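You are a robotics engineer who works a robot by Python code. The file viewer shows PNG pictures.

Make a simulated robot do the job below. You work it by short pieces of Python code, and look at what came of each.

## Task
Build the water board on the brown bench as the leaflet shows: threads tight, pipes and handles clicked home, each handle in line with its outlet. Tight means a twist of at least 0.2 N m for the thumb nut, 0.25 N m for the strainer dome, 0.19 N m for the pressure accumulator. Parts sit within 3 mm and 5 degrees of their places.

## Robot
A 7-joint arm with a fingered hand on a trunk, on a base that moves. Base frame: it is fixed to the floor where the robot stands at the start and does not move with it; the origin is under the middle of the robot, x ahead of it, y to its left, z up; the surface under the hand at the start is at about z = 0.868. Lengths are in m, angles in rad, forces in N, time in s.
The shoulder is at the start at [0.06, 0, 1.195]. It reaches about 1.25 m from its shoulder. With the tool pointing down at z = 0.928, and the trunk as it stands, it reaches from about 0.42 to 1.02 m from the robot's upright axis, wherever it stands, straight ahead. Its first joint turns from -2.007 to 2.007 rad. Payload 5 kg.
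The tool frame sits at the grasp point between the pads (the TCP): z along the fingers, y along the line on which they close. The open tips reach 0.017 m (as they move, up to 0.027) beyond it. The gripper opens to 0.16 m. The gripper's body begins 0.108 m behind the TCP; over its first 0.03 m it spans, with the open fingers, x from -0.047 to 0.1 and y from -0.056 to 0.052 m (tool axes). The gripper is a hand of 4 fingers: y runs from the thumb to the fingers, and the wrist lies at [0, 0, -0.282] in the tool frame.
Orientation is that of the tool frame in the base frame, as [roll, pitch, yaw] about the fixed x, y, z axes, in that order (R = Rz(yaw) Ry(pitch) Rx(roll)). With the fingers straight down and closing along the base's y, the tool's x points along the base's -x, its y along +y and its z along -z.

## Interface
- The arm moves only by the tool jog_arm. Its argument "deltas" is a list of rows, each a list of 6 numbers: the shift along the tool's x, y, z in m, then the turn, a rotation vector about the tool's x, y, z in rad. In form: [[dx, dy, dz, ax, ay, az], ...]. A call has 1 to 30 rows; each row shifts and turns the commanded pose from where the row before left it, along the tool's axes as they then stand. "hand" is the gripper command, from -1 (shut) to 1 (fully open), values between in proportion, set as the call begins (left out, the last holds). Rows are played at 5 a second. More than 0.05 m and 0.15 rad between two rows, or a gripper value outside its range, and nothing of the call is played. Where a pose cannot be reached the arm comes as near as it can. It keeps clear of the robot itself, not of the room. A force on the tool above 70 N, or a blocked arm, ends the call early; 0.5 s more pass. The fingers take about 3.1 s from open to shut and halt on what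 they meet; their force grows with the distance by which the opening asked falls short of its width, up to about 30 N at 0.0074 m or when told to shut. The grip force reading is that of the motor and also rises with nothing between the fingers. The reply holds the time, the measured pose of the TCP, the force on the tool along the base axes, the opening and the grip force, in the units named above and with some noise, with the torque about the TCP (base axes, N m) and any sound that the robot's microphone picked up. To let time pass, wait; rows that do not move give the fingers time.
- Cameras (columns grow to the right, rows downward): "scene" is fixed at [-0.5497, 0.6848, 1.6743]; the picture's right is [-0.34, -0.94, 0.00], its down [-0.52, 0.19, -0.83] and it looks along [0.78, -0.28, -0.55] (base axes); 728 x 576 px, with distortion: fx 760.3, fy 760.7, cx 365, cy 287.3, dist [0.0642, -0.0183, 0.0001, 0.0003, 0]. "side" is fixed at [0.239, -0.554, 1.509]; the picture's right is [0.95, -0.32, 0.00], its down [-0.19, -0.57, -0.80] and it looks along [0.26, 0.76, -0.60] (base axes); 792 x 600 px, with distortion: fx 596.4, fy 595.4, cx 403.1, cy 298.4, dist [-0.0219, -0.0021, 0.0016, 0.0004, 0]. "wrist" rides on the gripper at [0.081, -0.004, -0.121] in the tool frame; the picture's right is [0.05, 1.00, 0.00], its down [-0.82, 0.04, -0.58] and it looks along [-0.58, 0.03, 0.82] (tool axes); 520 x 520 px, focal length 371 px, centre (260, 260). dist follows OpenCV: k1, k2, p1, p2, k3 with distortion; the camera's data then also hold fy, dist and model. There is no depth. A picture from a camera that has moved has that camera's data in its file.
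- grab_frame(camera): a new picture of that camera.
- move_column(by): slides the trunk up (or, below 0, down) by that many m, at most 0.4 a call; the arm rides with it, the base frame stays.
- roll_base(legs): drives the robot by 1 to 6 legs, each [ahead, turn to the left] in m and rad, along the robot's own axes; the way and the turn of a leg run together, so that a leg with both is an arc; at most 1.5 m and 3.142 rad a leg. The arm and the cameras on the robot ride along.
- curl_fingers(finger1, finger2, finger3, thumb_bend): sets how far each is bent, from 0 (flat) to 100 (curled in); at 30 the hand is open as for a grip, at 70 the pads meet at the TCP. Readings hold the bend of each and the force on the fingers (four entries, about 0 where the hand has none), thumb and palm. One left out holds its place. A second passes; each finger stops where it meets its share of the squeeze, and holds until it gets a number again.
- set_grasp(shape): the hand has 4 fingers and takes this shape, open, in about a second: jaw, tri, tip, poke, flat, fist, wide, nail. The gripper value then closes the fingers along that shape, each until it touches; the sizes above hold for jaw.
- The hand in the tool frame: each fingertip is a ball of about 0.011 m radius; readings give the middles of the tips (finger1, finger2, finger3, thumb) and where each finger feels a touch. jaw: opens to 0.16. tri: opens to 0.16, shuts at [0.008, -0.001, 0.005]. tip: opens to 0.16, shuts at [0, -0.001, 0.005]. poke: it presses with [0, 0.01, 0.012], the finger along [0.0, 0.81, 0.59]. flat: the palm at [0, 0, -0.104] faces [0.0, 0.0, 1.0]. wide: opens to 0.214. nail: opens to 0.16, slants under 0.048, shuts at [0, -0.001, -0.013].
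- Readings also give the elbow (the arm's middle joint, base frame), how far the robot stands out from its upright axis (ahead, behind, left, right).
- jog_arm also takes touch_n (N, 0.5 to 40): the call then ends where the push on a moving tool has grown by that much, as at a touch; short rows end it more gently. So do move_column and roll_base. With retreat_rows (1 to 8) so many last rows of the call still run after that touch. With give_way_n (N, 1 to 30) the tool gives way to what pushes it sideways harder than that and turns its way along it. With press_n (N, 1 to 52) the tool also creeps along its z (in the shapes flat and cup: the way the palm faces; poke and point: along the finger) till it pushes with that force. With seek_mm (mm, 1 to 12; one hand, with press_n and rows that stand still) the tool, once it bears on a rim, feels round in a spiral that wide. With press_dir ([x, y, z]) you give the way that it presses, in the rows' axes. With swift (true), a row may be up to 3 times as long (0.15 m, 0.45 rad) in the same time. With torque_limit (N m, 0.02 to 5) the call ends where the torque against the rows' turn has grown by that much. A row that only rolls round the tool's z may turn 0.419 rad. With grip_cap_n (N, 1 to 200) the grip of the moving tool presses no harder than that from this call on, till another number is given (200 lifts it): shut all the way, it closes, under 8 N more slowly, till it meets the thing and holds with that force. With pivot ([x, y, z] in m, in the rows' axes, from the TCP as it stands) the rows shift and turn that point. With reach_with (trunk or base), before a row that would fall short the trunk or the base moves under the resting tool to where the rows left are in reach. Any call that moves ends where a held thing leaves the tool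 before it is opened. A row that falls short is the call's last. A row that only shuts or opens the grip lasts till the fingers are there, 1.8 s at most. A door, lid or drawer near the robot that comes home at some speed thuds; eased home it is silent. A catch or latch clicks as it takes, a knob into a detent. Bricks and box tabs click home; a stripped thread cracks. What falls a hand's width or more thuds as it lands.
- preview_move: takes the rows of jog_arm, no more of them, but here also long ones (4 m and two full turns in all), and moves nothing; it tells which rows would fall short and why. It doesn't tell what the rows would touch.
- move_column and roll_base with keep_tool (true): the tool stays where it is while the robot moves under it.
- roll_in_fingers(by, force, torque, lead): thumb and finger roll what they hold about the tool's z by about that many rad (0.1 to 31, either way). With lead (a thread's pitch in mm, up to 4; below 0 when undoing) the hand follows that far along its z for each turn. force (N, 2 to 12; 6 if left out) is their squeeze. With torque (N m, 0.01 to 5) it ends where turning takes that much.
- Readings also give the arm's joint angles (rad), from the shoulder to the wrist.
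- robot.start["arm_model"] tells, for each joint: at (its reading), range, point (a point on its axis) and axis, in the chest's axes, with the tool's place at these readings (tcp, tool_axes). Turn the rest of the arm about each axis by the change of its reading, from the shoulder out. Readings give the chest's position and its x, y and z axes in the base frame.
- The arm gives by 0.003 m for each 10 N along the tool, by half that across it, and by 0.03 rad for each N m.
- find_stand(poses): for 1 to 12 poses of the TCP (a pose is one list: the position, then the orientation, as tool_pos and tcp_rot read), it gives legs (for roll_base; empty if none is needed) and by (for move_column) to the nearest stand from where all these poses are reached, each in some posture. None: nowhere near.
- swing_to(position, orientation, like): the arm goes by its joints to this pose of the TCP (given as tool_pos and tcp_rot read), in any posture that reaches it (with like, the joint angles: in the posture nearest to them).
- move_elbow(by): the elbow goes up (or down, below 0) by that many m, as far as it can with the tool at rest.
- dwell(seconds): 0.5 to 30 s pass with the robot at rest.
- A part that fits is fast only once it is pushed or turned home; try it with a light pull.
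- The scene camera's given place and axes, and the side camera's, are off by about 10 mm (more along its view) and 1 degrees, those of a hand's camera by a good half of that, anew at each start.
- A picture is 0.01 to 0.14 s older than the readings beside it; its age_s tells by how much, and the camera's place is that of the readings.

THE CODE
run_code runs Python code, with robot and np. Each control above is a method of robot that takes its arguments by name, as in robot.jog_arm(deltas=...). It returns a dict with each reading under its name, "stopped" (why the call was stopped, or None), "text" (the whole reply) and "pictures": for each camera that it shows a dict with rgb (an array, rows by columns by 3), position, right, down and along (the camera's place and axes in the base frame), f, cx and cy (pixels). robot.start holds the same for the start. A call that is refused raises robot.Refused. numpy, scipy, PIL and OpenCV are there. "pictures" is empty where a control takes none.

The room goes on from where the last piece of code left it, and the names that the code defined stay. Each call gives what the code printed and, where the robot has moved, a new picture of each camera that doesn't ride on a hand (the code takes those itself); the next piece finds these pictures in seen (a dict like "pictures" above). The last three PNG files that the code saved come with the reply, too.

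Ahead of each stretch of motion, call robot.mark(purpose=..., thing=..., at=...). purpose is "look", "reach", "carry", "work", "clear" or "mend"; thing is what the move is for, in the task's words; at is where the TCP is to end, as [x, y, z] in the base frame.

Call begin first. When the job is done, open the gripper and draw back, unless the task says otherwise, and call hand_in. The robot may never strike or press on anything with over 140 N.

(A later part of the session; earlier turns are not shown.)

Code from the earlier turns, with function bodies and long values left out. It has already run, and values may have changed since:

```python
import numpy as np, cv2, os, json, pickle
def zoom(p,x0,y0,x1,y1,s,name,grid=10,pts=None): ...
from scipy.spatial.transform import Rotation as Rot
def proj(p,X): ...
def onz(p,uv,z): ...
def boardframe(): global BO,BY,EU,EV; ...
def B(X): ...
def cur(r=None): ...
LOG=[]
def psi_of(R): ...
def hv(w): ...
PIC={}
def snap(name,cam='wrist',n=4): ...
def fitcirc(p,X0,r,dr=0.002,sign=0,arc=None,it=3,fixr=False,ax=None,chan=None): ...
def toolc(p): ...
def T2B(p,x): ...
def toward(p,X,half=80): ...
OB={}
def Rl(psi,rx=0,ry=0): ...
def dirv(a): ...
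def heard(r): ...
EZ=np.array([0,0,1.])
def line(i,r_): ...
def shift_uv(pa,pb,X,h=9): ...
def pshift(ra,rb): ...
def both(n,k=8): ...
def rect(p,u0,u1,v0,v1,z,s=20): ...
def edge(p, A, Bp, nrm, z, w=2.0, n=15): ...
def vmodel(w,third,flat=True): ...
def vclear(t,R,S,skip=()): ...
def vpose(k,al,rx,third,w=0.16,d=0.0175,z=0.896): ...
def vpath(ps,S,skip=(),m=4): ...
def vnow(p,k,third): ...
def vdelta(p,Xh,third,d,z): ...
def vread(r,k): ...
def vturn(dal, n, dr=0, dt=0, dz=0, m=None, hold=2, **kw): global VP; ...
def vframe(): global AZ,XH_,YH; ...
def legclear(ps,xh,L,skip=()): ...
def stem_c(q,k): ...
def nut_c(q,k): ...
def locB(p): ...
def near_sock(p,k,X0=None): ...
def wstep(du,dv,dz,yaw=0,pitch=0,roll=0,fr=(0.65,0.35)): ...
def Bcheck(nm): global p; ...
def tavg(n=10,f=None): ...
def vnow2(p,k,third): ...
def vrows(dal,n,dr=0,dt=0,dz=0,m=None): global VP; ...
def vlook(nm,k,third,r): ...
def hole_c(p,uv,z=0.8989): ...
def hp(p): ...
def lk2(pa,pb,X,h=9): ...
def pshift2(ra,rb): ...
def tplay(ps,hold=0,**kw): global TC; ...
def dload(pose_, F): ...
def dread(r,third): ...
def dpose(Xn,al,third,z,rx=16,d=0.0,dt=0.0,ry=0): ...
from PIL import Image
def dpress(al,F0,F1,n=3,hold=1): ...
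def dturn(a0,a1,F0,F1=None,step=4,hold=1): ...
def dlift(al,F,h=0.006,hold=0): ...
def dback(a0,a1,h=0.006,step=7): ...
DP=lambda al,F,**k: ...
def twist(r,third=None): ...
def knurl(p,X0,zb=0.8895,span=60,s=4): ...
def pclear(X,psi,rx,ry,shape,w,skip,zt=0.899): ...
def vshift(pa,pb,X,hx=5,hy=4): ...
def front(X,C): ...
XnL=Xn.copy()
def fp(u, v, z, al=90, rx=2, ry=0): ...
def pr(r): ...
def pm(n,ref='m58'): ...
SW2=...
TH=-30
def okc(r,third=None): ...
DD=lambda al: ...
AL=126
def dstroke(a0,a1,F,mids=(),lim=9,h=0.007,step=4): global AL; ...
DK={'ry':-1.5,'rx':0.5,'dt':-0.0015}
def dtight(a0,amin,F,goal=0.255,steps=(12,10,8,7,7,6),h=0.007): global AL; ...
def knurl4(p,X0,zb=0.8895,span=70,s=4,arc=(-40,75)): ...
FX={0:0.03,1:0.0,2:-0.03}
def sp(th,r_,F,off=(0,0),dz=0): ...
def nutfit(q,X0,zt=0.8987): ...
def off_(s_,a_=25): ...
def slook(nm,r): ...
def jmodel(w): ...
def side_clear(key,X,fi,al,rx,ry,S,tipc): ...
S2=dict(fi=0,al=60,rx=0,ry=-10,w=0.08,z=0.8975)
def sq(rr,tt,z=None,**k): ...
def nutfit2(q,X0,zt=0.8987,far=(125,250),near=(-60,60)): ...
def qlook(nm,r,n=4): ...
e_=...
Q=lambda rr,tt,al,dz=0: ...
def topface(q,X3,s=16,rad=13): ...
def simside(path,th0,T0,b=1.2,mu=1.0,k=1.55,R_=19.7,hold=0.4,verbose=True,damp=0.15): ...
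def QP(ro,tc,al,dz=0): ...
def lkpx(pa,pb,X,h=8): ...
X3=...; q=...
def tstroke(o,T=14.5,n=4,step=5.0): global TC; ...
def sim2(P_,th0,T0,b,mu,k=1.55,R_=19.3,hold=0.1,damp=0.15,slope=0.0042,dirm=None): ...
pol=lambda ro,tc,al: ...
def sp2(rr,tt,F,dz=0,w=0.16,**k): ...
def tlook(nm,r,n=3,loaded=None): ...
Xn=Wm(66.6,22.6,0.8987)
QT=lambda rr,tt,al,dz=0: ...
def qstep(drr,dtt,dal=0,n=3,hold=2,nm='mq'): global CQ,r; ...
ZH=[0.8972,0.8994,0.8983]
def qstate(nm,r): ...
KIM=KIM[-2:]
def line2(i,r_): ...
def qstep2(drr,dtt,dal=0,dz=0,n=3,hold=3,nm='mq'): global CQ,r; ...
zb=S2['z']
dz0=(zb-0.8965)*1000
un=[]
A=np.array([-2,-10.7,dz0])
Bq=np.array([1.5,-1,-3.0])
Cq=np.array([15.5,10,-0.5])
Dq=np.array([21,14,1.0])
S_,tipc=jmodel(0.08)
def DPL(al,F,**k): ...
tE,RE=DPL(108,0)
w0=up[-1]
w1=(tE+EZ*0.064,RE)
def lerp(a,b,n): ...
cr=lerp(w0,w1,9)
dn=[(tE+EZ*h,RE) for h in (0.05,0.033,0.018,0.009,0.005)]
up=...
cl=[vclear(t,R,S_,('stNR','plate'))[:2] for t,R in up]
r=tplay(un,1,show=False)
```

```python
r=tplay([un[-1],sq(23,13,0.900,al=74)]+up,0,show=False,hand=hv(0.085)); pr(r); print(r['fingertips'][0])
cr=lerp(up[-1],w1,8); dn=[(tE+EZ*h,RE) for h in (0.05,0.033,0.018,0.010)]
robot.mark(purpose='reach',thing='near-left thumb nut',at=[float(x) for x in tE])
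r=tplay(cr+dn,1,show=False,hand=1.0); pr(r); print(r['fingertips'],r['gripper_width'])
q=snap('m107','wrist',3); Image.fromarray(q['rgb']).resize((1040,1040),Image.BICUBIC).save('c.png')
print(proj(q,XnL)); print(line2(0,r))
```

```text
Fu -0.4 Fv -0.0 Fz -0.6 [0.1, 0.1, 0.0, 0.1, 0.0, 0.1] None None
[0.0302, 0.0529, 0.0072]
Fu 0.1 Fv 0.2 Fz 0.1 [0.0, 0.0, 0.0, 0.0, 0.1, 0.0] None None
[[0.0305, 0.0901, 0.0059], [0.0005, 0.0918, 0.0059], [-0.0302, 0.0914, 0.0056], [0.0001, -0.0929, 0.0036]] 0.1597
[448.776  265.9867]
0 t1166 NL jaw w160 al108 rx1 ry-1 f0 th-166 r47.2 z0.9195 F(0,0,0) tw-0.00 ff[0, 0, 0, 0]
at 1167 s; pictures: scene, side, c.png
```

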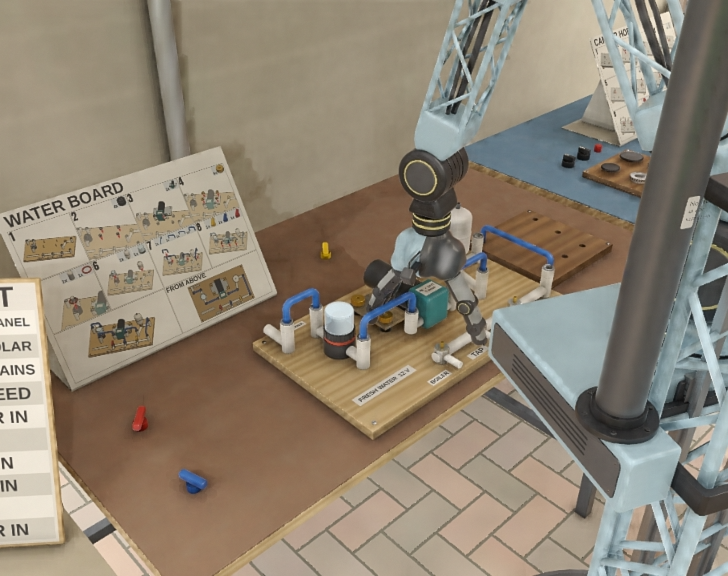

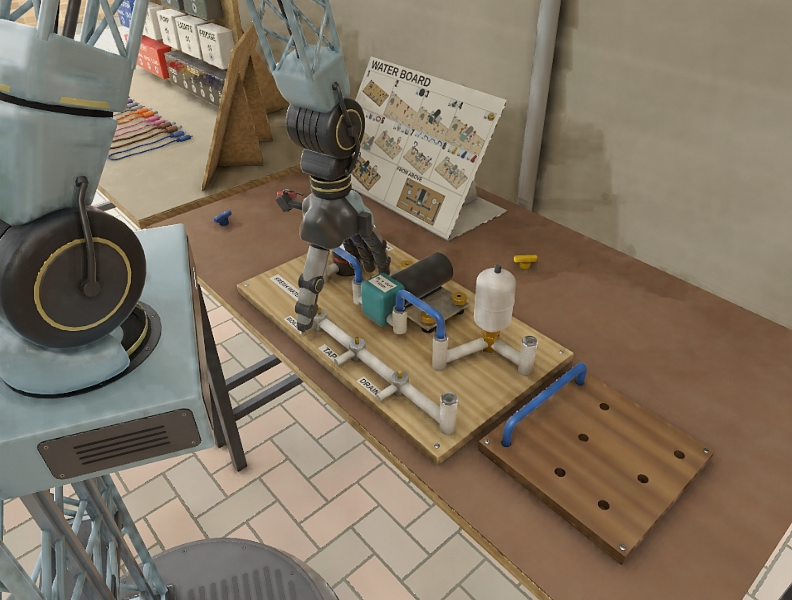

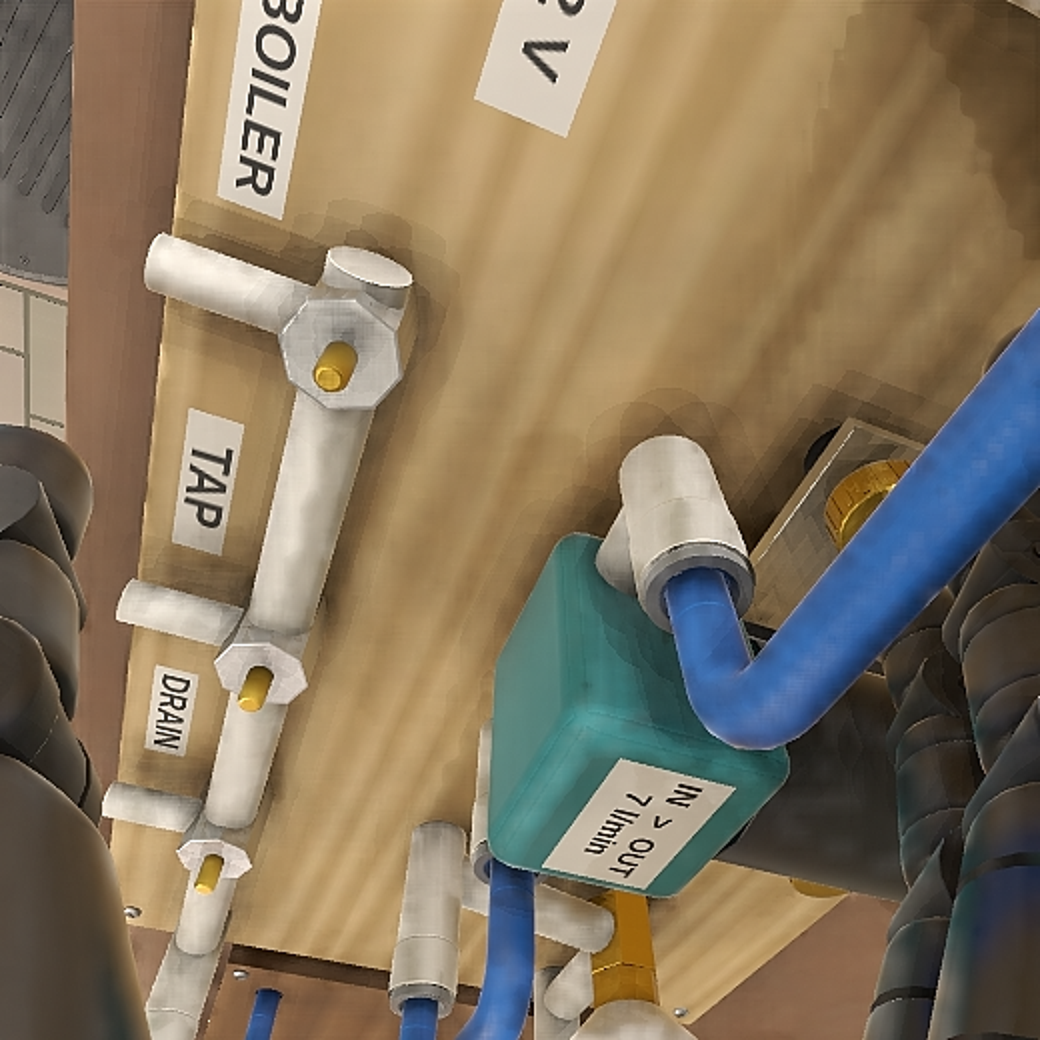

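```python
Xn=XnL.copy(); TH=30; DK={'ry':-0.5,'rx':0.7}; DD=lambda al:0.0035; AL=108
robot.mark(purpose='work',thing='near-left thumb nut',at=[float(x) for x in DP(50,10)[0]])
F_=10
r=tplay([(tE+EZ*0.004,RE),DP(108,0),DP(108,F_*0.5),DP(108,F_)],1,show=False,hand=1.0); dread(r,TH)
assert okc(r)
r=dturn(108,82,F_,step=4.5,hold=1); AL=82; assert okc(r)
r=dturn(82,59,F_,step=4.5,hold=1); AL=59; qa=snap('m108','wrist',3); assert okc(r)
r=dturn(59,50,F_,step=4.5,hold=2); AL=50; qb=snap('m109','wrist',3)
u_=proj(qa,XnL); ims=[cv2.resize(q_['rgb'][int(u_[1])-60:int(u_[1])+40,int(u_[0])-60:min(520,int(u_[0])+40)],None,fx=6,fy=6,interpolation=cv2.INTER_CUBIC) for q_ in (qa,qb)]
Image.fromarray(np.hstack(ims)).save('a.png')
```

```text
al 108 tilt 0.9 Frad -1.5 Ftan 1.5 Fz 10.4 twist [-0.048, -0.048] [0.0, 7.1, 3.6] tip y [92.7 90.8] touch [[-4.4, 89.7, 13.1], [-27.3, 90.2, 13.1]] z 0.9057 []
al 82 tilt 1.4 Frad -0.5 Ftan -1.6 Fz 6.3 twist [0.112, 0.112] [0.1, 2.9, 4.4] tip y [90.9 90.5] touch [[-4.7, 89.2, 12.0], [-27.1, 88.6, 11.3]] z 0.9044 []
al 59 tilt 1.4 Frad 1.4 Ftan 0.8 Fz 8.9 twist [0.017, 0.017] [0.0, 4.2, 6.7] tip y [90.9 90.5] touch [[-4.2, 89.9, 11.8], [-27.0, 91.1, 11.9]] z 0.9049 []
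al 50 tilt 1.3 Frad 2.8 Ftan 1.2 Fz 6.4 twist [0.105, -0.006] [0.0, 3.5, 5.9] tip y [90.9 90.5] touch [[-4.0, 90.3, 11.6], [-26.8, 89.1, 11.9]] z 0.9048 []
at 1173 s; pictures: scene, side, a.png
```

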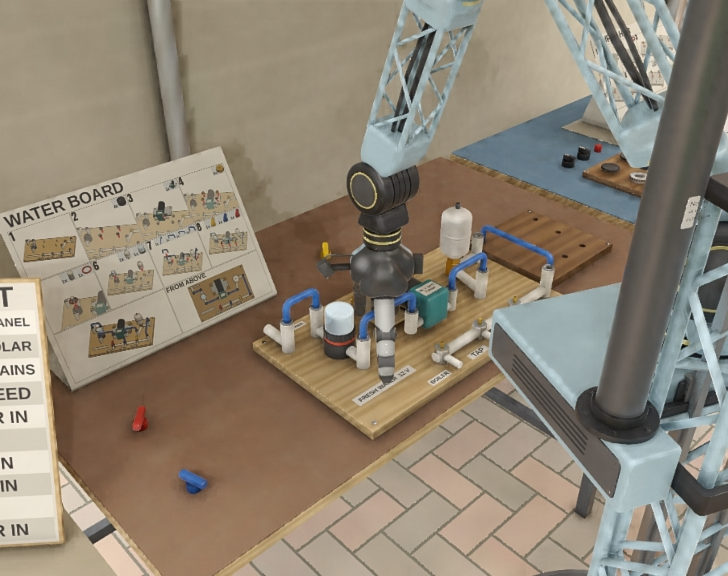

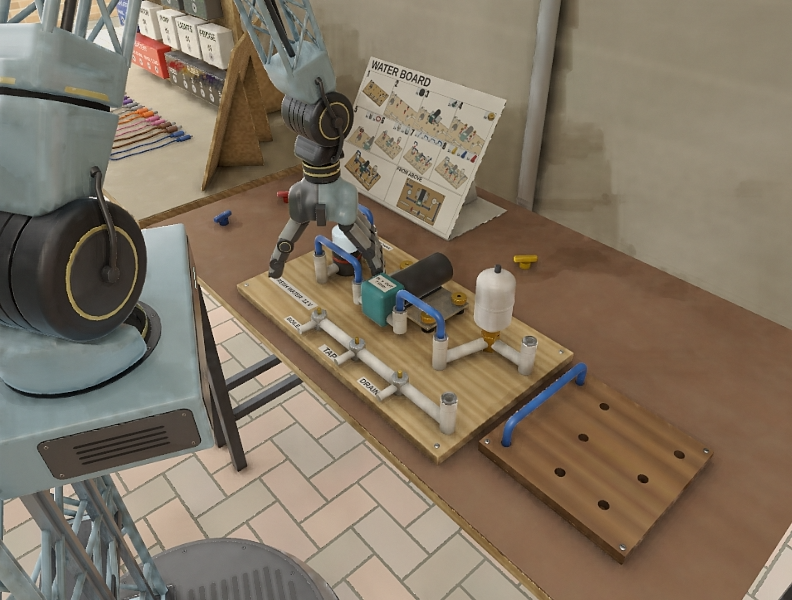

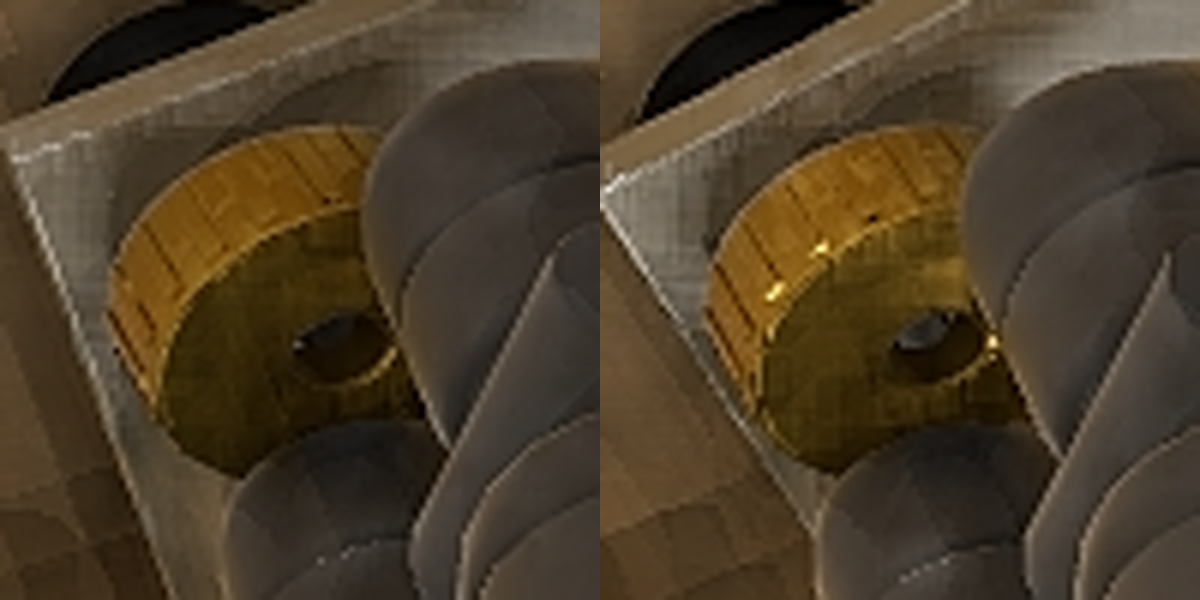

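```python
def ribs_pair(names,fn='a.png'):
    u_=proj(PIC[names[0]],XnL); ims=[cv2.resize(PIC[n]['rgb'][int(u_[1])-50:int(u_[1])+25,int(u_[0])-50:min(520,int(u_[0])+25)],None,fx=6,fy=6,interpolation=cv2.INTER_CUBIC) for n in names]
    Image.fromarray(np.hstack(ims)).save(fn)
def dial2(n1,n2,F_=11,a0=108,mid=82,a1=59,a2=50):
    global AL,r
    t_,R_=DP(AL,0); ps=[DP(AL,F_*0.5),(t_+EZ*0.001,R_),(t_+EZ*0.005,R_)]+dback(AL,a0,0.007,step=7.5)+[DP(a0,0),DP(a0,F_*0.5),DP(a0,F_)]
    r=tplay(ps,1,show=False,hand=1.0); dread(r,TH); AL=a0; assert okc(r)
    r=dturn(a0,mid,F_,step=4.5,hold=1); AL=mid; assert okc(r)
    r=dturn(mid,a1,F_,step=4.5,hold=2); AL=a1; snap(n1,'wrist',3); assert okc(r)
    r=dturn(a1,a2,F_,step=4.5,hold=3); AL=a2; snap(n2,'wrist',3); ribs_pair([n1,n2])
dial2('m110','m111')
```

```text
al 108 tilt 1.0 Frad -3.7 Ftan -0.6 Fz 12.2 twist [0.097, 0.097] [0.0, 6.8, 4.6] tip y [90.9 90.5] touch [[-4.2, 88.8, 13.1], [-26.9, 90.0, 13.8]] z 0.9064 []
al 82 tilt 1.1 Frad 0.0 Ftan 1.1 Fz 10.9 twist [-0.012, -0.012] [0.0, 4.5, 7.4] tip y [91.  92.7] touch [[-6.4, 88.2, 13.1], [-28.8, 90.4, 13.0]] z 0.9083 []
al 60 tilt 1.0 Frad 5.8 Ftan 0.0 Fz 9.5 twist [0.031, 0.069] [0.1, 1.1, 9.9] tip y [90.5 92.9] touch [[-5.1, 87.8, 12.8], [-27.8, 91.2, 13.2]] z 0.9074 []
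al 50 tilt 0.7 Frad 6.2 Ftan 0.3 Fz 11.1 twist [0.138, 0.044] [0.1, 2.6, 10.9] tip y [89.7 89.2] touch [[-5.4, 86.9, 13.4], [-26.6, 88.4, 14.1]] z 0.9048 []
at 1182 s; pictures: scene, side, a.png
```

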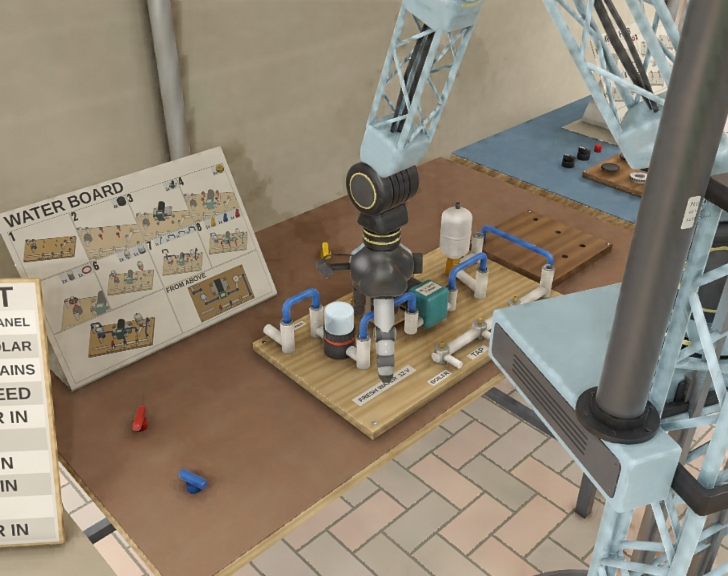

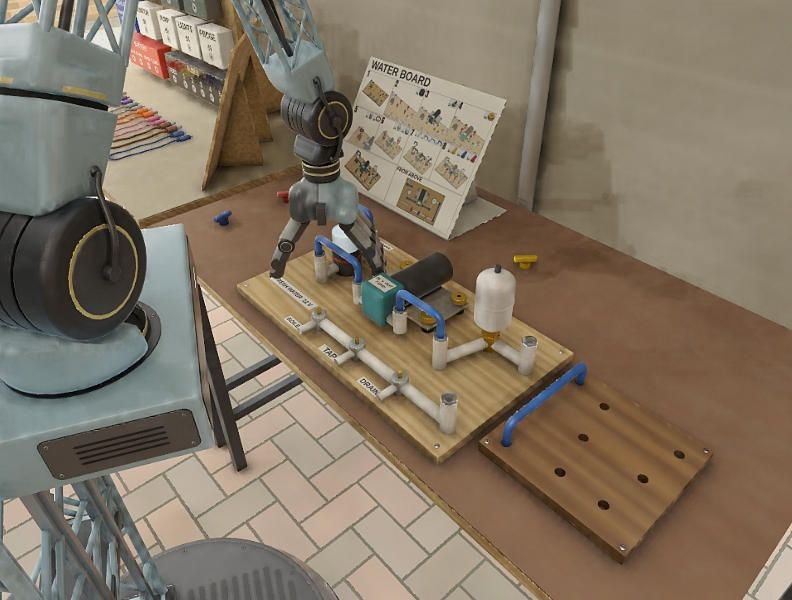

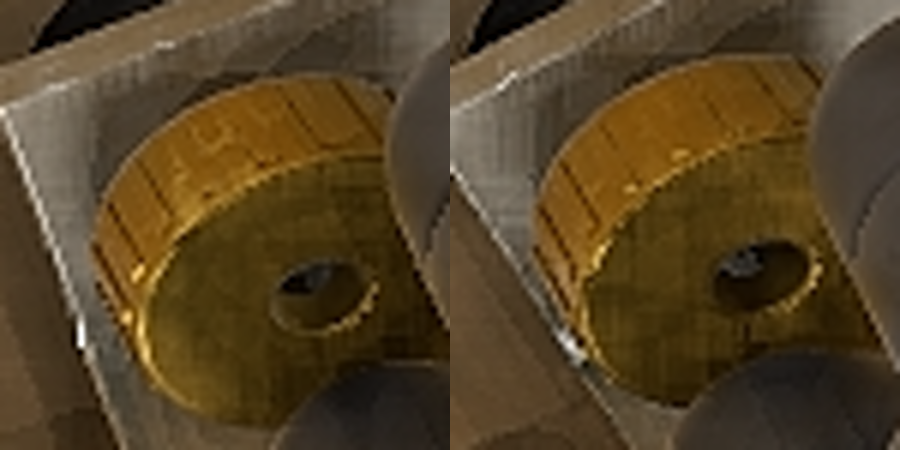

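```python
def ribstrip(nm,X0,a0=None,near=(-35,70),far=(110,150),span=140):
    q=PIC[nm]; X0=np.r_[X0[:2],0.8895]; a=toward(q,X0,0)[0]; ch=(-0.3,-1,1.2)
    X1=fitcirc(q,X0,0.0127,dr=0.004,chan=ch,it=6,arc=(a+near[0],a+near[1]),fixr=True)[0]
    X1,_,res,E=fitcirc(q,X1,0.0127,dr=0.0015,chan=ch,it=4,arc=(a+near[0],a+near[1]),fixr=True)
    a0=round(a/10)*10-70 if a0 is None else a0
    ang=np.arange(a0,a0+span,0.25); zz=np.arange(0.901,0.888,-0.0001)[:130]
    X=X1[None,None,:]+0.0127*np.stack([np.cos(np.radians(ang)),np.sin(np.radians(ang)),0*ang],-1)[None]; X=np.repeat(X,len(zz),0); X[...,2]=zz[:,None]
    uv=proj(q,X).astype(np.float32); im=cv2.remap(q['rgb'],uv[...,0],uv[...,1],cv2.INTER_CUBIC).copy()
    for a2 in range(int(ang[0]),int(ang[-1]),10): x_=int((a2-ang[0])*4); cv2.line(im,(x_,120),(x_,130),(255,0,255),1); cv2.putText(im,str(a2),(x_+1,128),0,0.3,(255,0,255),1)
    print(nm,'view',round(a),'centre',np.round(B(X1)[:2],1),round(res,2)); return im
ims=[ribstrip(n,XnL,a0=50) for n in ('m108','m109','m110','m111')]
Image.fromarray(cv2.resize(np.vstack(ims),None,fx=1.8,fy=1.3)).save('b.png')
```

```text
m108 view 125 centre [-67.   22.3] 0.0
m109 view 116 centre [-64.   23.2] 0.0
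m110 view 124 centre [-65.9  24.6] 0.0
m111 view 115 centre [-67.5  23.8] 0.0
at 1182 s; pictures: b.png
```

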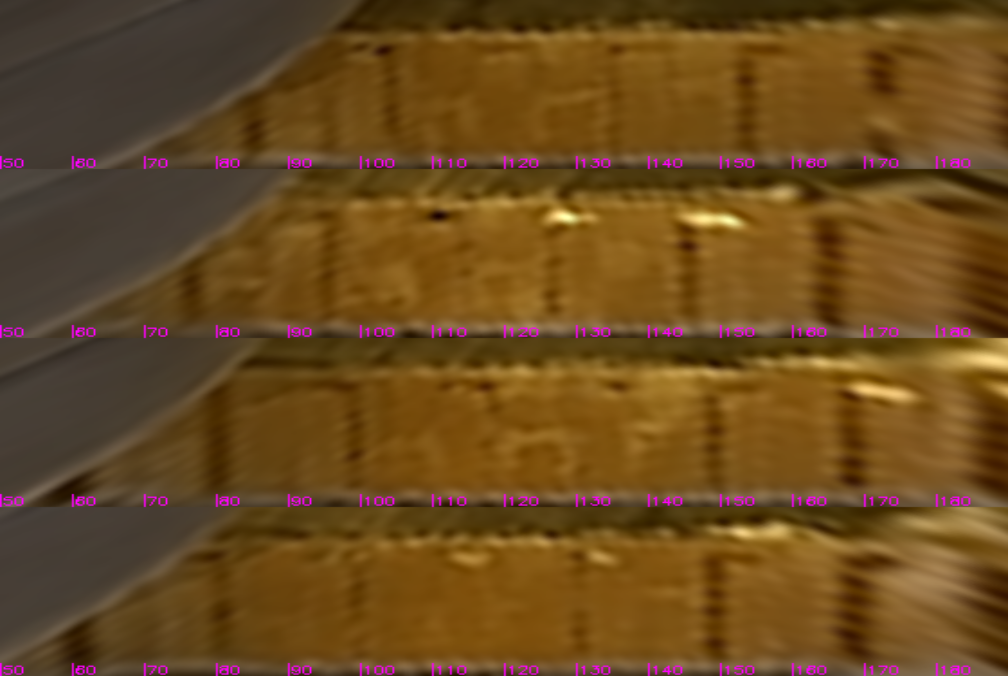

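```python
print({k:(v if not isinstance(v,tuple) else tuple(np.round(x,1).tolist() if isinstance(x,np.ndarray) else x for x in v)) for k,v in OB.items() if k.lower().startswith(('dome','str','sstr','pl','mot','head'))})
def tip_pose(X,th,rad,z,al,rx,ry,w,fi):
    R=Rl(al-156.7,rx,ry); c=np.r_[X[:2]+rad/1000*dirv(th-66.7)[:2],z]; return c-R@np.array([FX[fi],w/2+0.011,0.006]),R
res=[]
for w in (0.085,0.10,0.12,0.14,0.16):
    S_=jmodel(w)[0]
    for al in (50,56,62,68,74,80):
        for rx in (0,5,10):
            for ry in (0,4,8):
                o=[]
                for th,rad,a2 in ((al+60,25,al),(al+58,19,al+2),(al+45,19,al+3),(al+30,19,al)):
                    t,R=tip_pose(XnL,th,rad,0.8975,a2,rx,ry,w,2); o.append(vclear(t,R,S_,('stNL','plate'))[:2])
                res.append((min(o)[0],w,al,rx,ry,o))
res.sort(key=lambda x:-x[0])
seen_=set()
for x in res:
    if (x[1],x[2]) not in seen_ and x[0]>3: seen_.add((x[1],x[2])); print(x)
```

```text
{'sStrIn': ('cyl', [-166.0, 93.1], 11.5, 929), 'sStrOut': ('cyl', [-166.7, -26.2], 11.5, 929), 'str': ('cyl', [-166.0, 33.1], 28, 900), 'strpipe': ('cap', [-166.0, 93.0, 882.0], [-166.0, -26.0, 882.0], 8), 'motor': ('cap', [0.0, 30.0, 915.5], [0.0, 92.0, 915.5], 28.5), 'motorend': ('box', [-20.0, 90.0, 890.0], [20.0, 120.0, 936.0]), 'head': ('box', [-31.0, -44.0, 884.0], [31.0, 6.0, 947.0]), 'plate': ('box', [-80.0, 8.0, 868.0], [80.0, 108.0, 884.0]), 'pL': ('cyl', [-52.1, -27.0], 11.5, 929), 'pLp': ('cap', [-52.0, -27.0, 900.0], [52.0, -27.0, 900.0], 9), 'dome': ('cyl', [-166.3, 33.4], 24.6, 951)}
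(15.9, 0.14, 56, 0, 8, [(17.9, 'pipeA'), (16.6, 'pipeA'), (17.5, 'pipeA'), (15.9, 'motor')])
(15.4, 0.16, 56, 5, 8, [(18.0, 'board'), (18.0, 'board'), (18.0, 'board'), (15.4, 'stFL')])
(12.8, 0.16, 50, 0, 8, [(16.0, 'stFL'), (13.2, 'pipeA'), (13.6, 'pipeA'), (12.8, 'stFL')])
(11.7, 0.12, 62, 10, 8, [(14.4, 'collar'), (11.7, 'collar'), (14.9, 'collar'), (15.6, 'motor')])
(11.7, 0.14, 62, 10, 8, [(14.4, 'collar'), (11.7, 'collar'), (14.9, 'collar'), (16.6, 'motor')])
(11.7, 0.16, 62, 10, 8, [(14.4, 'collar'), (11.7, 'collar'), (14.9, 'collar'), (17.3, 'motor')])
(11.6, 0.14, 50, 5, 8, [(14.5, 'pipeA'), (17.6, 'stFL'), (15.2, 'stFL'), (11.6, 'stFL')])
(8.6, 0.12, 56, 0, 8, [(8.6, 'sStrOut'), (14.7, 'sStrOut'), (14.5, 'sStrOut'), (8.9, 'sStrOut')])
(4.2, 0.1, 68, 10, 8, [(5.8, 'collar'), (4.2, 'collar'), (7.6, 'collar'), (14.8, 'collar')])
(4.2, 0.12, 68, 10, 8, [(5.8, 'collar'), (4.2, 'collar'), (7.6, 'collar'), (14.8, 'collar')])
(4.2, 0.14, 68, 10, 8, [(5.8, 'collar'), (4.2, 'collar'), (7.6, 'collar'), (14.8, 'collar')])
(4.2, 0.16, 68, 10, 8, [(5.8, 'collar'), (4.2, 'collar'), (7.6, 'collar'), (14.8, 'collar')])
at 1182 s; pictures: none, as the robot has not moved
```

```python
for w,rx,ry in ((0.12,5,7),(0.13,4,7),(0.13,6,8),(0.14,3,8),(0.14,5,7)):
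    S_=jmodel(w)[0]
    for al0,al1 in ((61,56),(59,54),(57,52)):
        o=[]
        for th,rad,a2 in ((al0+68,25,al0),(al0+68,19,al0),(al0+52,19,(al0+al1)/2),(al0+34,18,al1),(al0+15,18,al1)):
            t,R=tip_pose(XnL,th,rad,0.8975,a2,rx,ry,w,2); o.append(vclear(t,R,S_,('stNL','plate'))[:2])
        print(w,rx,ry,al0,al1,o)
```

```text
0.12 5 7 61 56 [(12.0, 'collar'), (11.2, 'collar'), (14.7, 'sStrOut'), (9.7, 'sStrOut'), (9.9, 'sStrOut')]
0.12 5 7 59 54 [(14.6, 'sStrOut'), (13.9, 'collar'), (11.5, 'sStrOut'), (6.5, 'sStrOut'), (6.4, 'sStrOut')]
0.12 5 7 57 52 [(11.9, 'sStrOut'), (15.3, 'sStrOut'), (8.7, 'sStrOut'), (3.6, 'sStrOut'), (3.0, 'sStrOut')]
0.13 4 7 61 56 [(11.9, 'collar'), (11.2, 'collar'), (18.0, 'board'), (16.9, 'stFL'), (12.1, 'motor')]
0.13 4 7 59 54 [(14.8, 'collar'), (13.8, 'collar'), (18.0, 'board'), (15.7, 'stFL'), (11.2, 'motor')]
0.13 4 7 57 52 [(16.9, 'sStrIn'), (16.4, 'str'), (16.5, 'pipeA'), (13.5, 'sStrOut'), (10.4, 'motor')]
0.13 6 8 61 56 [(12.1, 'collar'), (11.4, 'collar'), (18.0, 'board'), (16.5, 'stFL'), (11.4, 'motor')]
0.13 6 8 59 54 [(15.0, 'collar'), (14.0, 'collar'), (18.0, 'board'), (15.4, 'stFL'), (10.5, 'motor')]
0.13 6 8 57 52 [(17.1, 'sStrIn'), (16.7, 'collar'), (18.0, 'board'), (13.0, 'sStrOut'), (9.6, 'motor')]
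0.14 3 8 61 56 [(11.9, 'collar'), (11.2, 'collar'), (18.0, 'board'), (17.6, 'stFL'), (12.3, 'motor')]
0.14 3 8 59 54 [(14.8, 'collar'), (13.8, 'collar'), (18.0, 'board'), (16.3, 'stFL'), (11.5, 'motor')]
0.14 3 8 57 52 [(17.0, 'sStrIn'), (16.5, 'collar'), (18.0, 'board'), (15.1, 'stFL'), (10.7, 'motor')]
0.14 5 7 61 56 [(12.0, 'collar'), (11.2, 'collar'), (18.0, 'board'), (17.0, 'stFL'), (12.2, 'motor')]
0.14 5 7 59 54 [(14.9, 'collar'), (13.9, 'collar'), (18.0, 'board'), (15.8, 'stFL'), (11.3, 'motor')]
0.14 5 7 57 52 [(16.9, 'sStrIn'), (16.5, 'str'), (18.0, 'board'), (14.6, 'stFL'), (10.5, 'motor')]
at 1182 s; pictures: none, as the robot has not moved
```

```python
t_,R_=DP(50,0); r=tplay([DP(50,5),(t_+EZ*0.001,R_),(t_+EZ*0.008,R_)],0,show=False)
S2=dict(fi=2,al=60,rx=5,ry=7,w=0.13,z=0.8975,X=np.r_[XnL[:2],0.8987],a0=70,far=(110,200)); Xn=np.r_[XnL[:2],0.8987]
def NLp(th,rad,z,al): return tip_pose(Xn,th,rad,z,al,S2['rx'],S2['ry'],S2['w'],2)
pA=NLp(128,25,0.917,60)
ps=lerp((t_+EZ*0.008,R_),NLp(128,25,0.921,60),5)+[NLp(128,25,z,60) for z in (0.914,0.906,0.901,0.8985)]
print([vclear(t,R,jmodel(0.135)[0],('stNL','plate'))[:2] for t,R in ps])
robot.mark(purpose='reach',thing='near-left thumb nut',at=[float(x) for x in ps[-1][0]])
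r=tplay(ps,2,show=False,hand=hv(0.13)); pr(r); print(r['fingertips'],r['gripper_width']); print(line2(0,r))
q=snap('m112','wrist',3); Image.fromarray(q['rgb']).resize((1040,1040),Image.BICUBIC).save('c.png'); print(proj(q,Xn))
```

```text
[(18.3, 'head'), (17.2, 'collar'), (16.0, 'collar'), (16.1, 'collar'), (16.1, 'sStrIn'), (15.9, 'collar'), (15.9, 'collar'), (15.9, 'collar'), (15.9, 'collar')]
Fu 0.1 Fv -0.3 Fz -0.0 [0.0, 0.1, 0.0, 0.0, 0.0, 0.1] None None
[[0.0297, 0.076, 0.0057], [-0.0001, 0.0753, 0.0068], [-0.0294, 0.0748, 0.0066], [0.0001, -0.0782, 0.0033]] 0.1291
0 t1185 NL jaw w129 al60 rx5 ry7 f1 th140 r54.0 z0.9027 F(0,-0,-0) tw0.03 ff[0, 0, 0, 0]
[398.501  353.6427]
at 1185 s; pictures: scene, side, c.png
```

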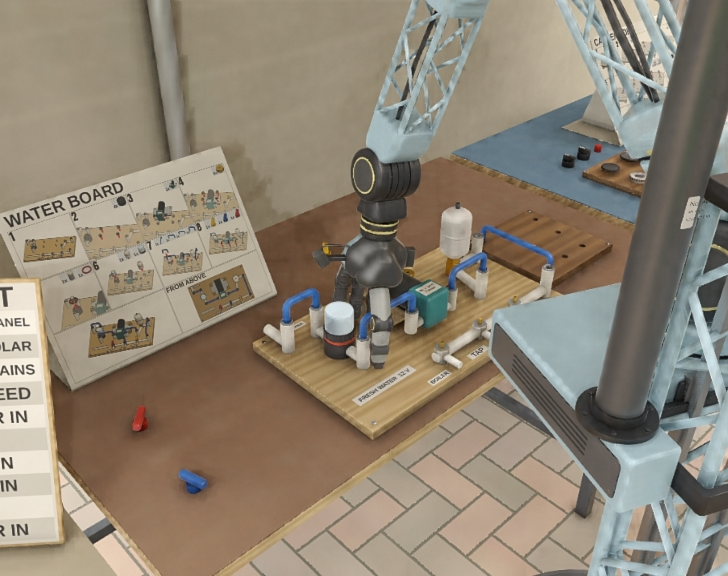

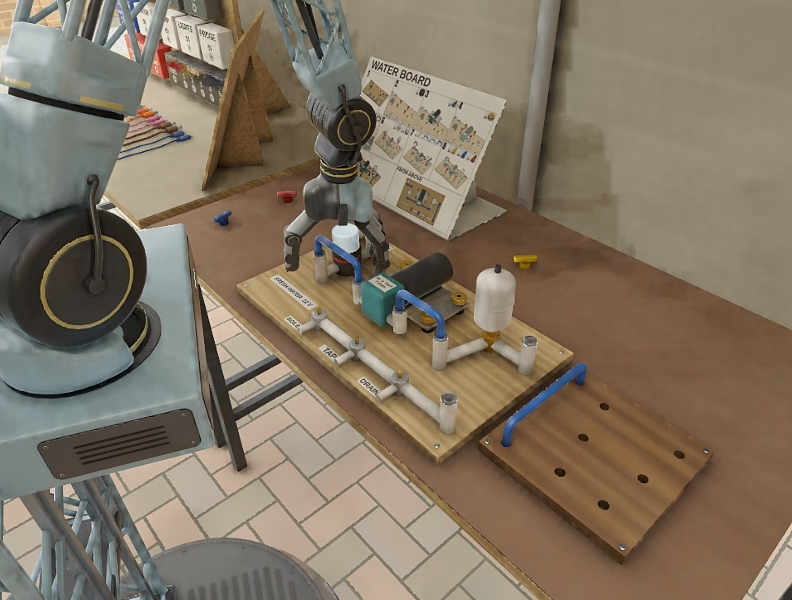

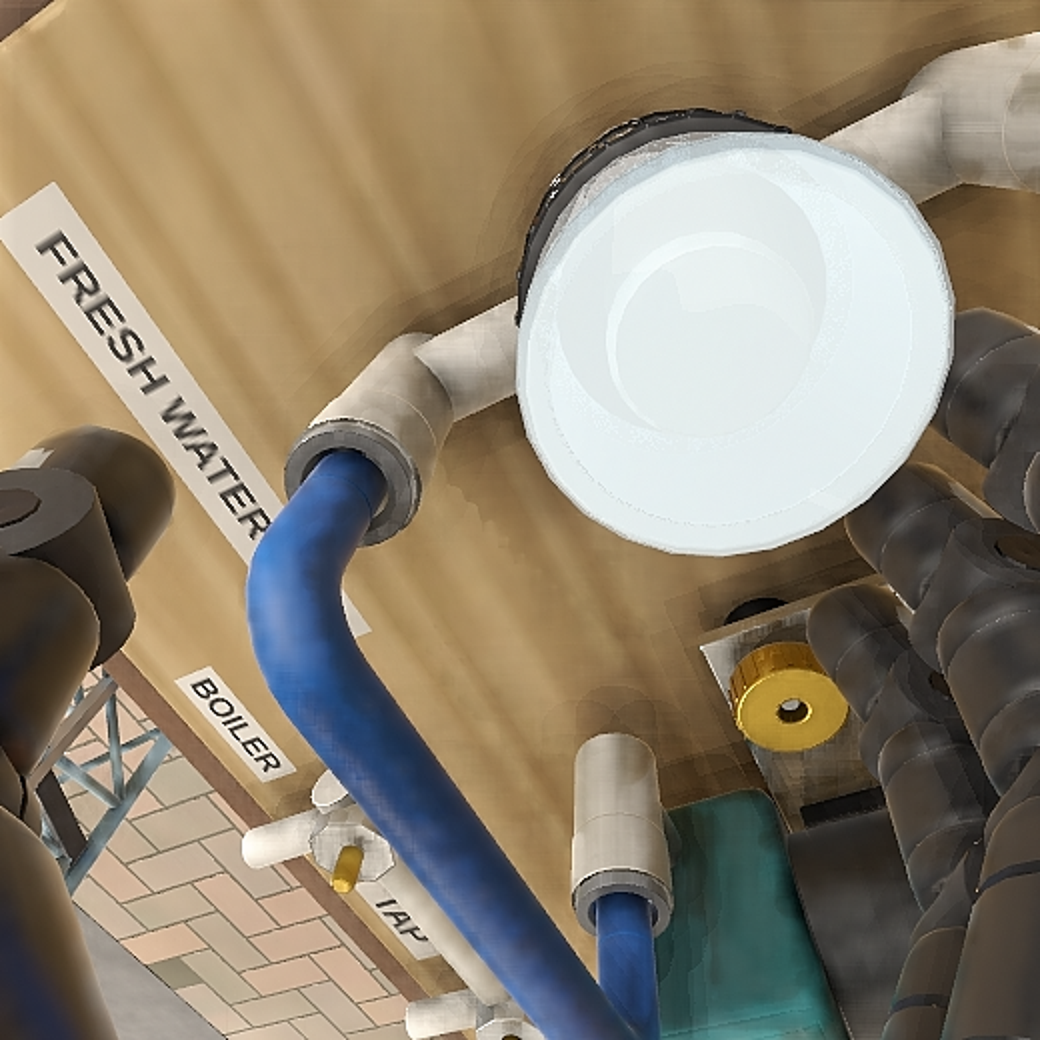

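```python
def nlook(nm,r,n=3,new=True):
    q=snap(nm,'wrist',n) if new else PIC[nm]; fi=2
    X3,E,e_=nutfit2(q,S2['X'],far=S2['far'],near=S2['near']); X3=onz(q,proj(q,X3),0.8987); S2['X']=X3
    tip=np.array(r['fingertips'][fi]); tip[0]=FX[fi]; c=T2B(q,tip); ZH.append(c[2])
    X4=onz(q,proj(q,X3),c[2]+0.8987-np.mean(ZH[-4:])); d_=B(c)-B(X4)
    F=np.array(r.get('mean force',r['wrist_force'])); th=np.degrees(np.arctan2(d_[1],d_[0])); rad=np.hypot(*d_[:2]); M=np.hypot(F@EU,F@EV); Fd=np.degrees(np.arctan2(F@EV,F@EU)); dl=(Fd-th+180)%360-180
    tw=(np.array(r['ft_torque'])-np.cross(X4-toolc(q)[0],F))[2]; al_=psi_of(cur(r)[1])+156.7
    print('th %.1f r %.1f z %.4f y %.1f al %.1f | M %.1f dir %.0f delta %.0f Fy %.1f Fz %.1f | twist T %.3f cyl %.3f'%(th,rad,c[2],tip[1]*1000,al_,M,Fd,dl,M*np.cos(np.radians(Fd-al_)),F[2],tw,M*np.sin(np.radians(dl))*0.0122),np.round(B(X3)[:2],1),round(e_,2),r['finger forces'][:4],(r.get('touch') or [0,0,None])[2])
    ang=np.arange(S2['a0'],S2['a0']+140,0.25); zz=np.arange(0.901,0.888,-0.0001)[:130]
    X=X3[None,None,:]+0.0127*np.stack([np.cos(np.radians(ang)),np.sin(np.radians(ang)),0*ang],-1)[None]; X=np.repeat(X,len(zz),0); X[...,2]=zz[:,None]
    uv=proj(q,X).astype(np.float32); im=cv2.remap(q['rgb'],uv[...,0],uv[...,1],cv2.INTER_CUBIC).copy()
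    for a2 in range(int(ang[0]),int(ang[-1]),10): x_=int((a2-ang[0])*4); cv2.line(im,(x_,120),(x_,130),(255,0,255),1); cv2.putText(im,str(a2),(x_+1,128),0,0.3,(255,0,255),1)
    KIM.append(im); Image.fromarray(cv2.resize(np.vstack(KIM[-6:]),None,fx=1.8,fy=1.1)).save('b.png')
    u_=proj(q,np.r_[X3[:2],0.895]); zoom(q,u_[0]-45,u_[1]-55,u_[0]+65,u_[1]+45,7,'a.png',pts=list(E))
    return dict(th=th,r=rad,M=M,Fd=Fd,dl=dl,tw=tw,al=al_,Fz=F[2])
S2['far']=(110,215); S2['near']=(0,70); KIM=[]; ZH=[]
print(toward(PIC['m112'],Xn,0))
o=nlook('m112',r,new=False)
```

```text
(np.float64(111.00004048518677), np.float64(111.00004048518677))
th 130.9 r 26.0 z 0.8988 y 74.8 al 60.3 | M 0.4 dir -71 delta 159 Fy -0.2 Fz -0.0 | twist T 0.031 cyl 0.002 [-64.3  22.1] 0.2 [0.0, 0.1, 0.0, 0.0] None
at 1185 s; pictures: b.png, a.png
```

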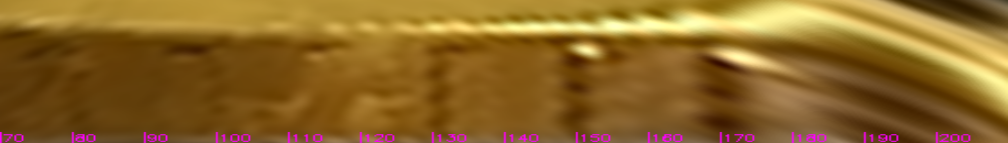

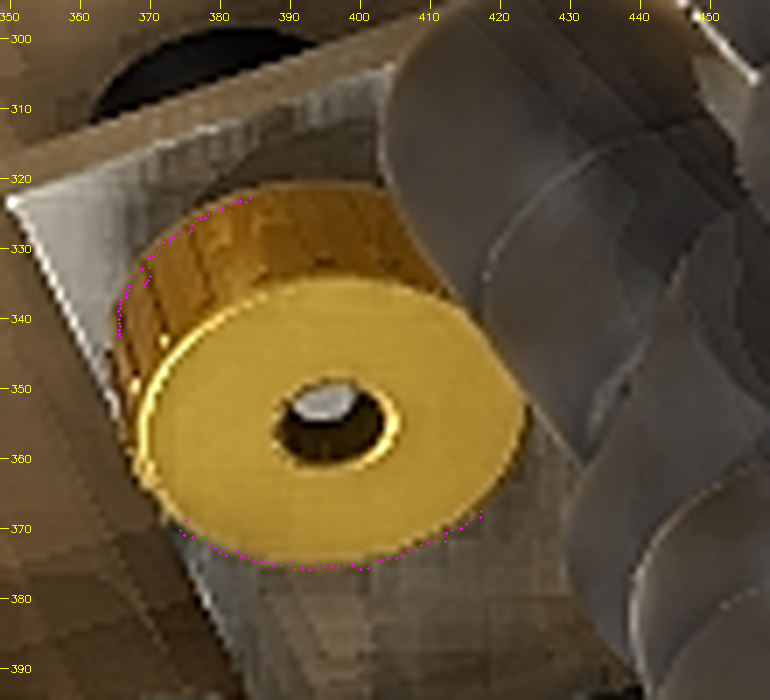

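```python
S2['near']=(-35,60); S2['a0']=50; KIM=[]; o=nlook('m112',r,new=False)
meas_=o['r']*np.array([np.cos(np.radians(o['th'])),np.sin(np.radians(o['th']))]); cmd_=25*np.array([np.cos(np.radians(128)),np.sin(np.radians(128))])+(74.8-76)*np.array([0.5,0.866])
d_=cmd_-meas_; print(d_); Xn=Xn+(d_[0]*EU+d_[1]*EV)/1000
def NC(th,M,dl,al,z0=0.8970,rad=None):
    rad=(21.0-2.4*min(1,M/45)**0.7) if rad is None else rad
    t,R=NLp(th,rad,z0-0.00010*M,al); F=M*dirv(th+dl-66.7); y=dirv(al-66.7); x=dirv(al+23.3)
    tau=(F@x)*0.076+(F@y)*0.030; t=t-F*0.000455-y*0.0025*min(1,M/15)
    return t,Rot.from_rotvec([0,0,-0.03*tau]).as_matrix()@R
def ncrank(keys,hold=3,nm='mq'):
    global NK,r
    ps=[]
    for k_,n in keys:
        k_=np.array(k_,float)
        for i in range(1,n+1): ps.append(NC(*(NK+(k_-NK)*i/n)))
        NK=k_
    r=tplay(ps,hold,show=False); h=[x for x in heard(r) if 'heard' in x]; print(NK,h); return nlook(nm,r)
robot.mark(purpose='work',thing='near-left thumb nut',at=[float(x) for x in NC(95,50,22,56)[0]])
r=tplay([NLp(128,22.5,0.8975,60)],0,show=False); NK=np.array([128,0,0,60,0.8975])
o=ncrank([([128,22,2,60,0.8970],6)],hold=4,nm='m113')
```

```text
th 130.8 r 25.9 z 0.8988 y 74.8 al 60.3 | M 0.4 dir -71 delta 159 Fy -0.2 Fz -0.0 | twist T 0.031 cyl 0.002 [-64.3  22.1] 0.16 [0.0, 0.1, 0.0, 0.0] None
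[ 0.9539 -0.972 ]
[128.     22.      2.     60.      0.897] []
th 122.9 r 20.6 z 0.8996 y 79.3 al 60.6 | M 21.7 dir 128 delta 5 Fy 8.4 Fz 0.8 | twist T 0.086 cyl 0.022 [-63.4  22.7] 0.18 [0.1, 0.0, 22.3, 0.0] [-0.0363, 0.0749, 0.0037]
at 1188 s; pictures: scene, side, b.png, a.png
```

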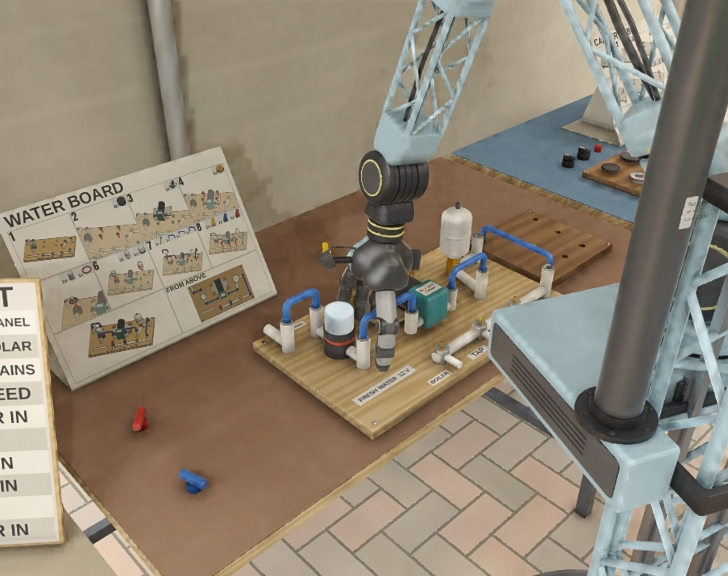

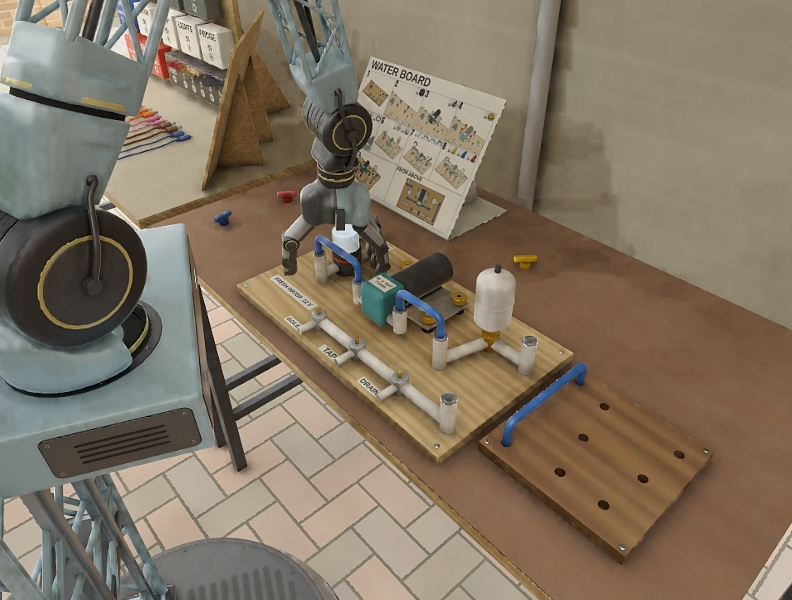

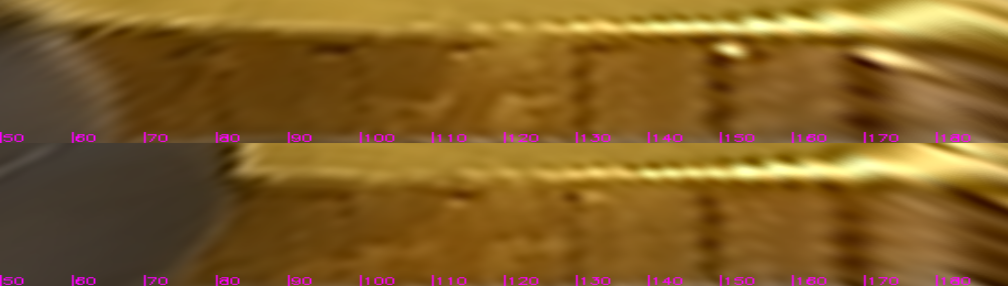

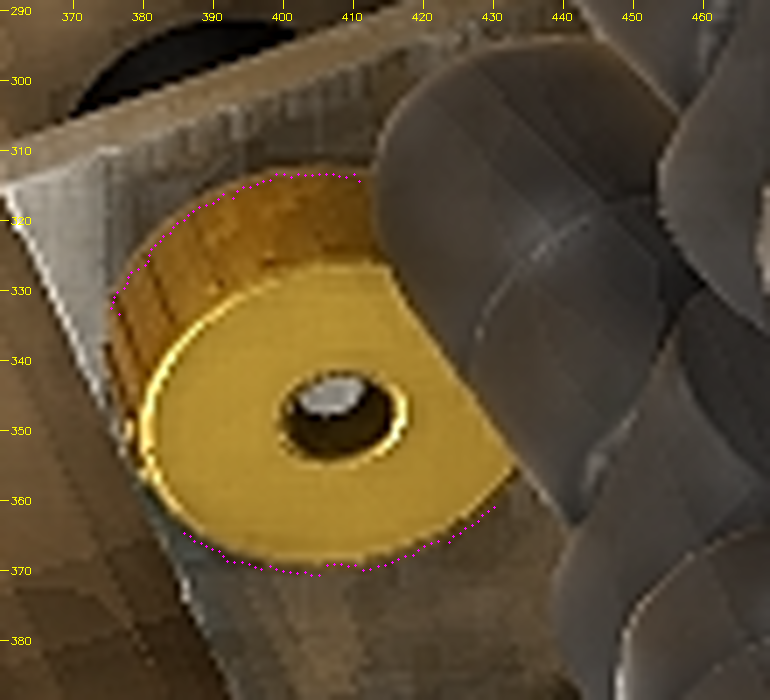

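```python
S2['far']=(100,150)
o=ncrank([([119,33,13,60,0.8963],6)],hold=3,nm='m114')
```

```text
[119.      33.      13.      60.       0.8963] []
th 119.5 r 20.7 z 0.8989 y 76.0 al 61.1 | M 35.9 dir 127 delta 8 Fy 14.4 Fz 2.3 | twist T 0.057 cyl 0.061 [-64.3  22.6] 0.18 [0.0, 0.0, 35.1, 0.0] [-0.0364, 0.072, 0.0049]
at 1190 s; pictures: scene, side, b.png, a.png
```

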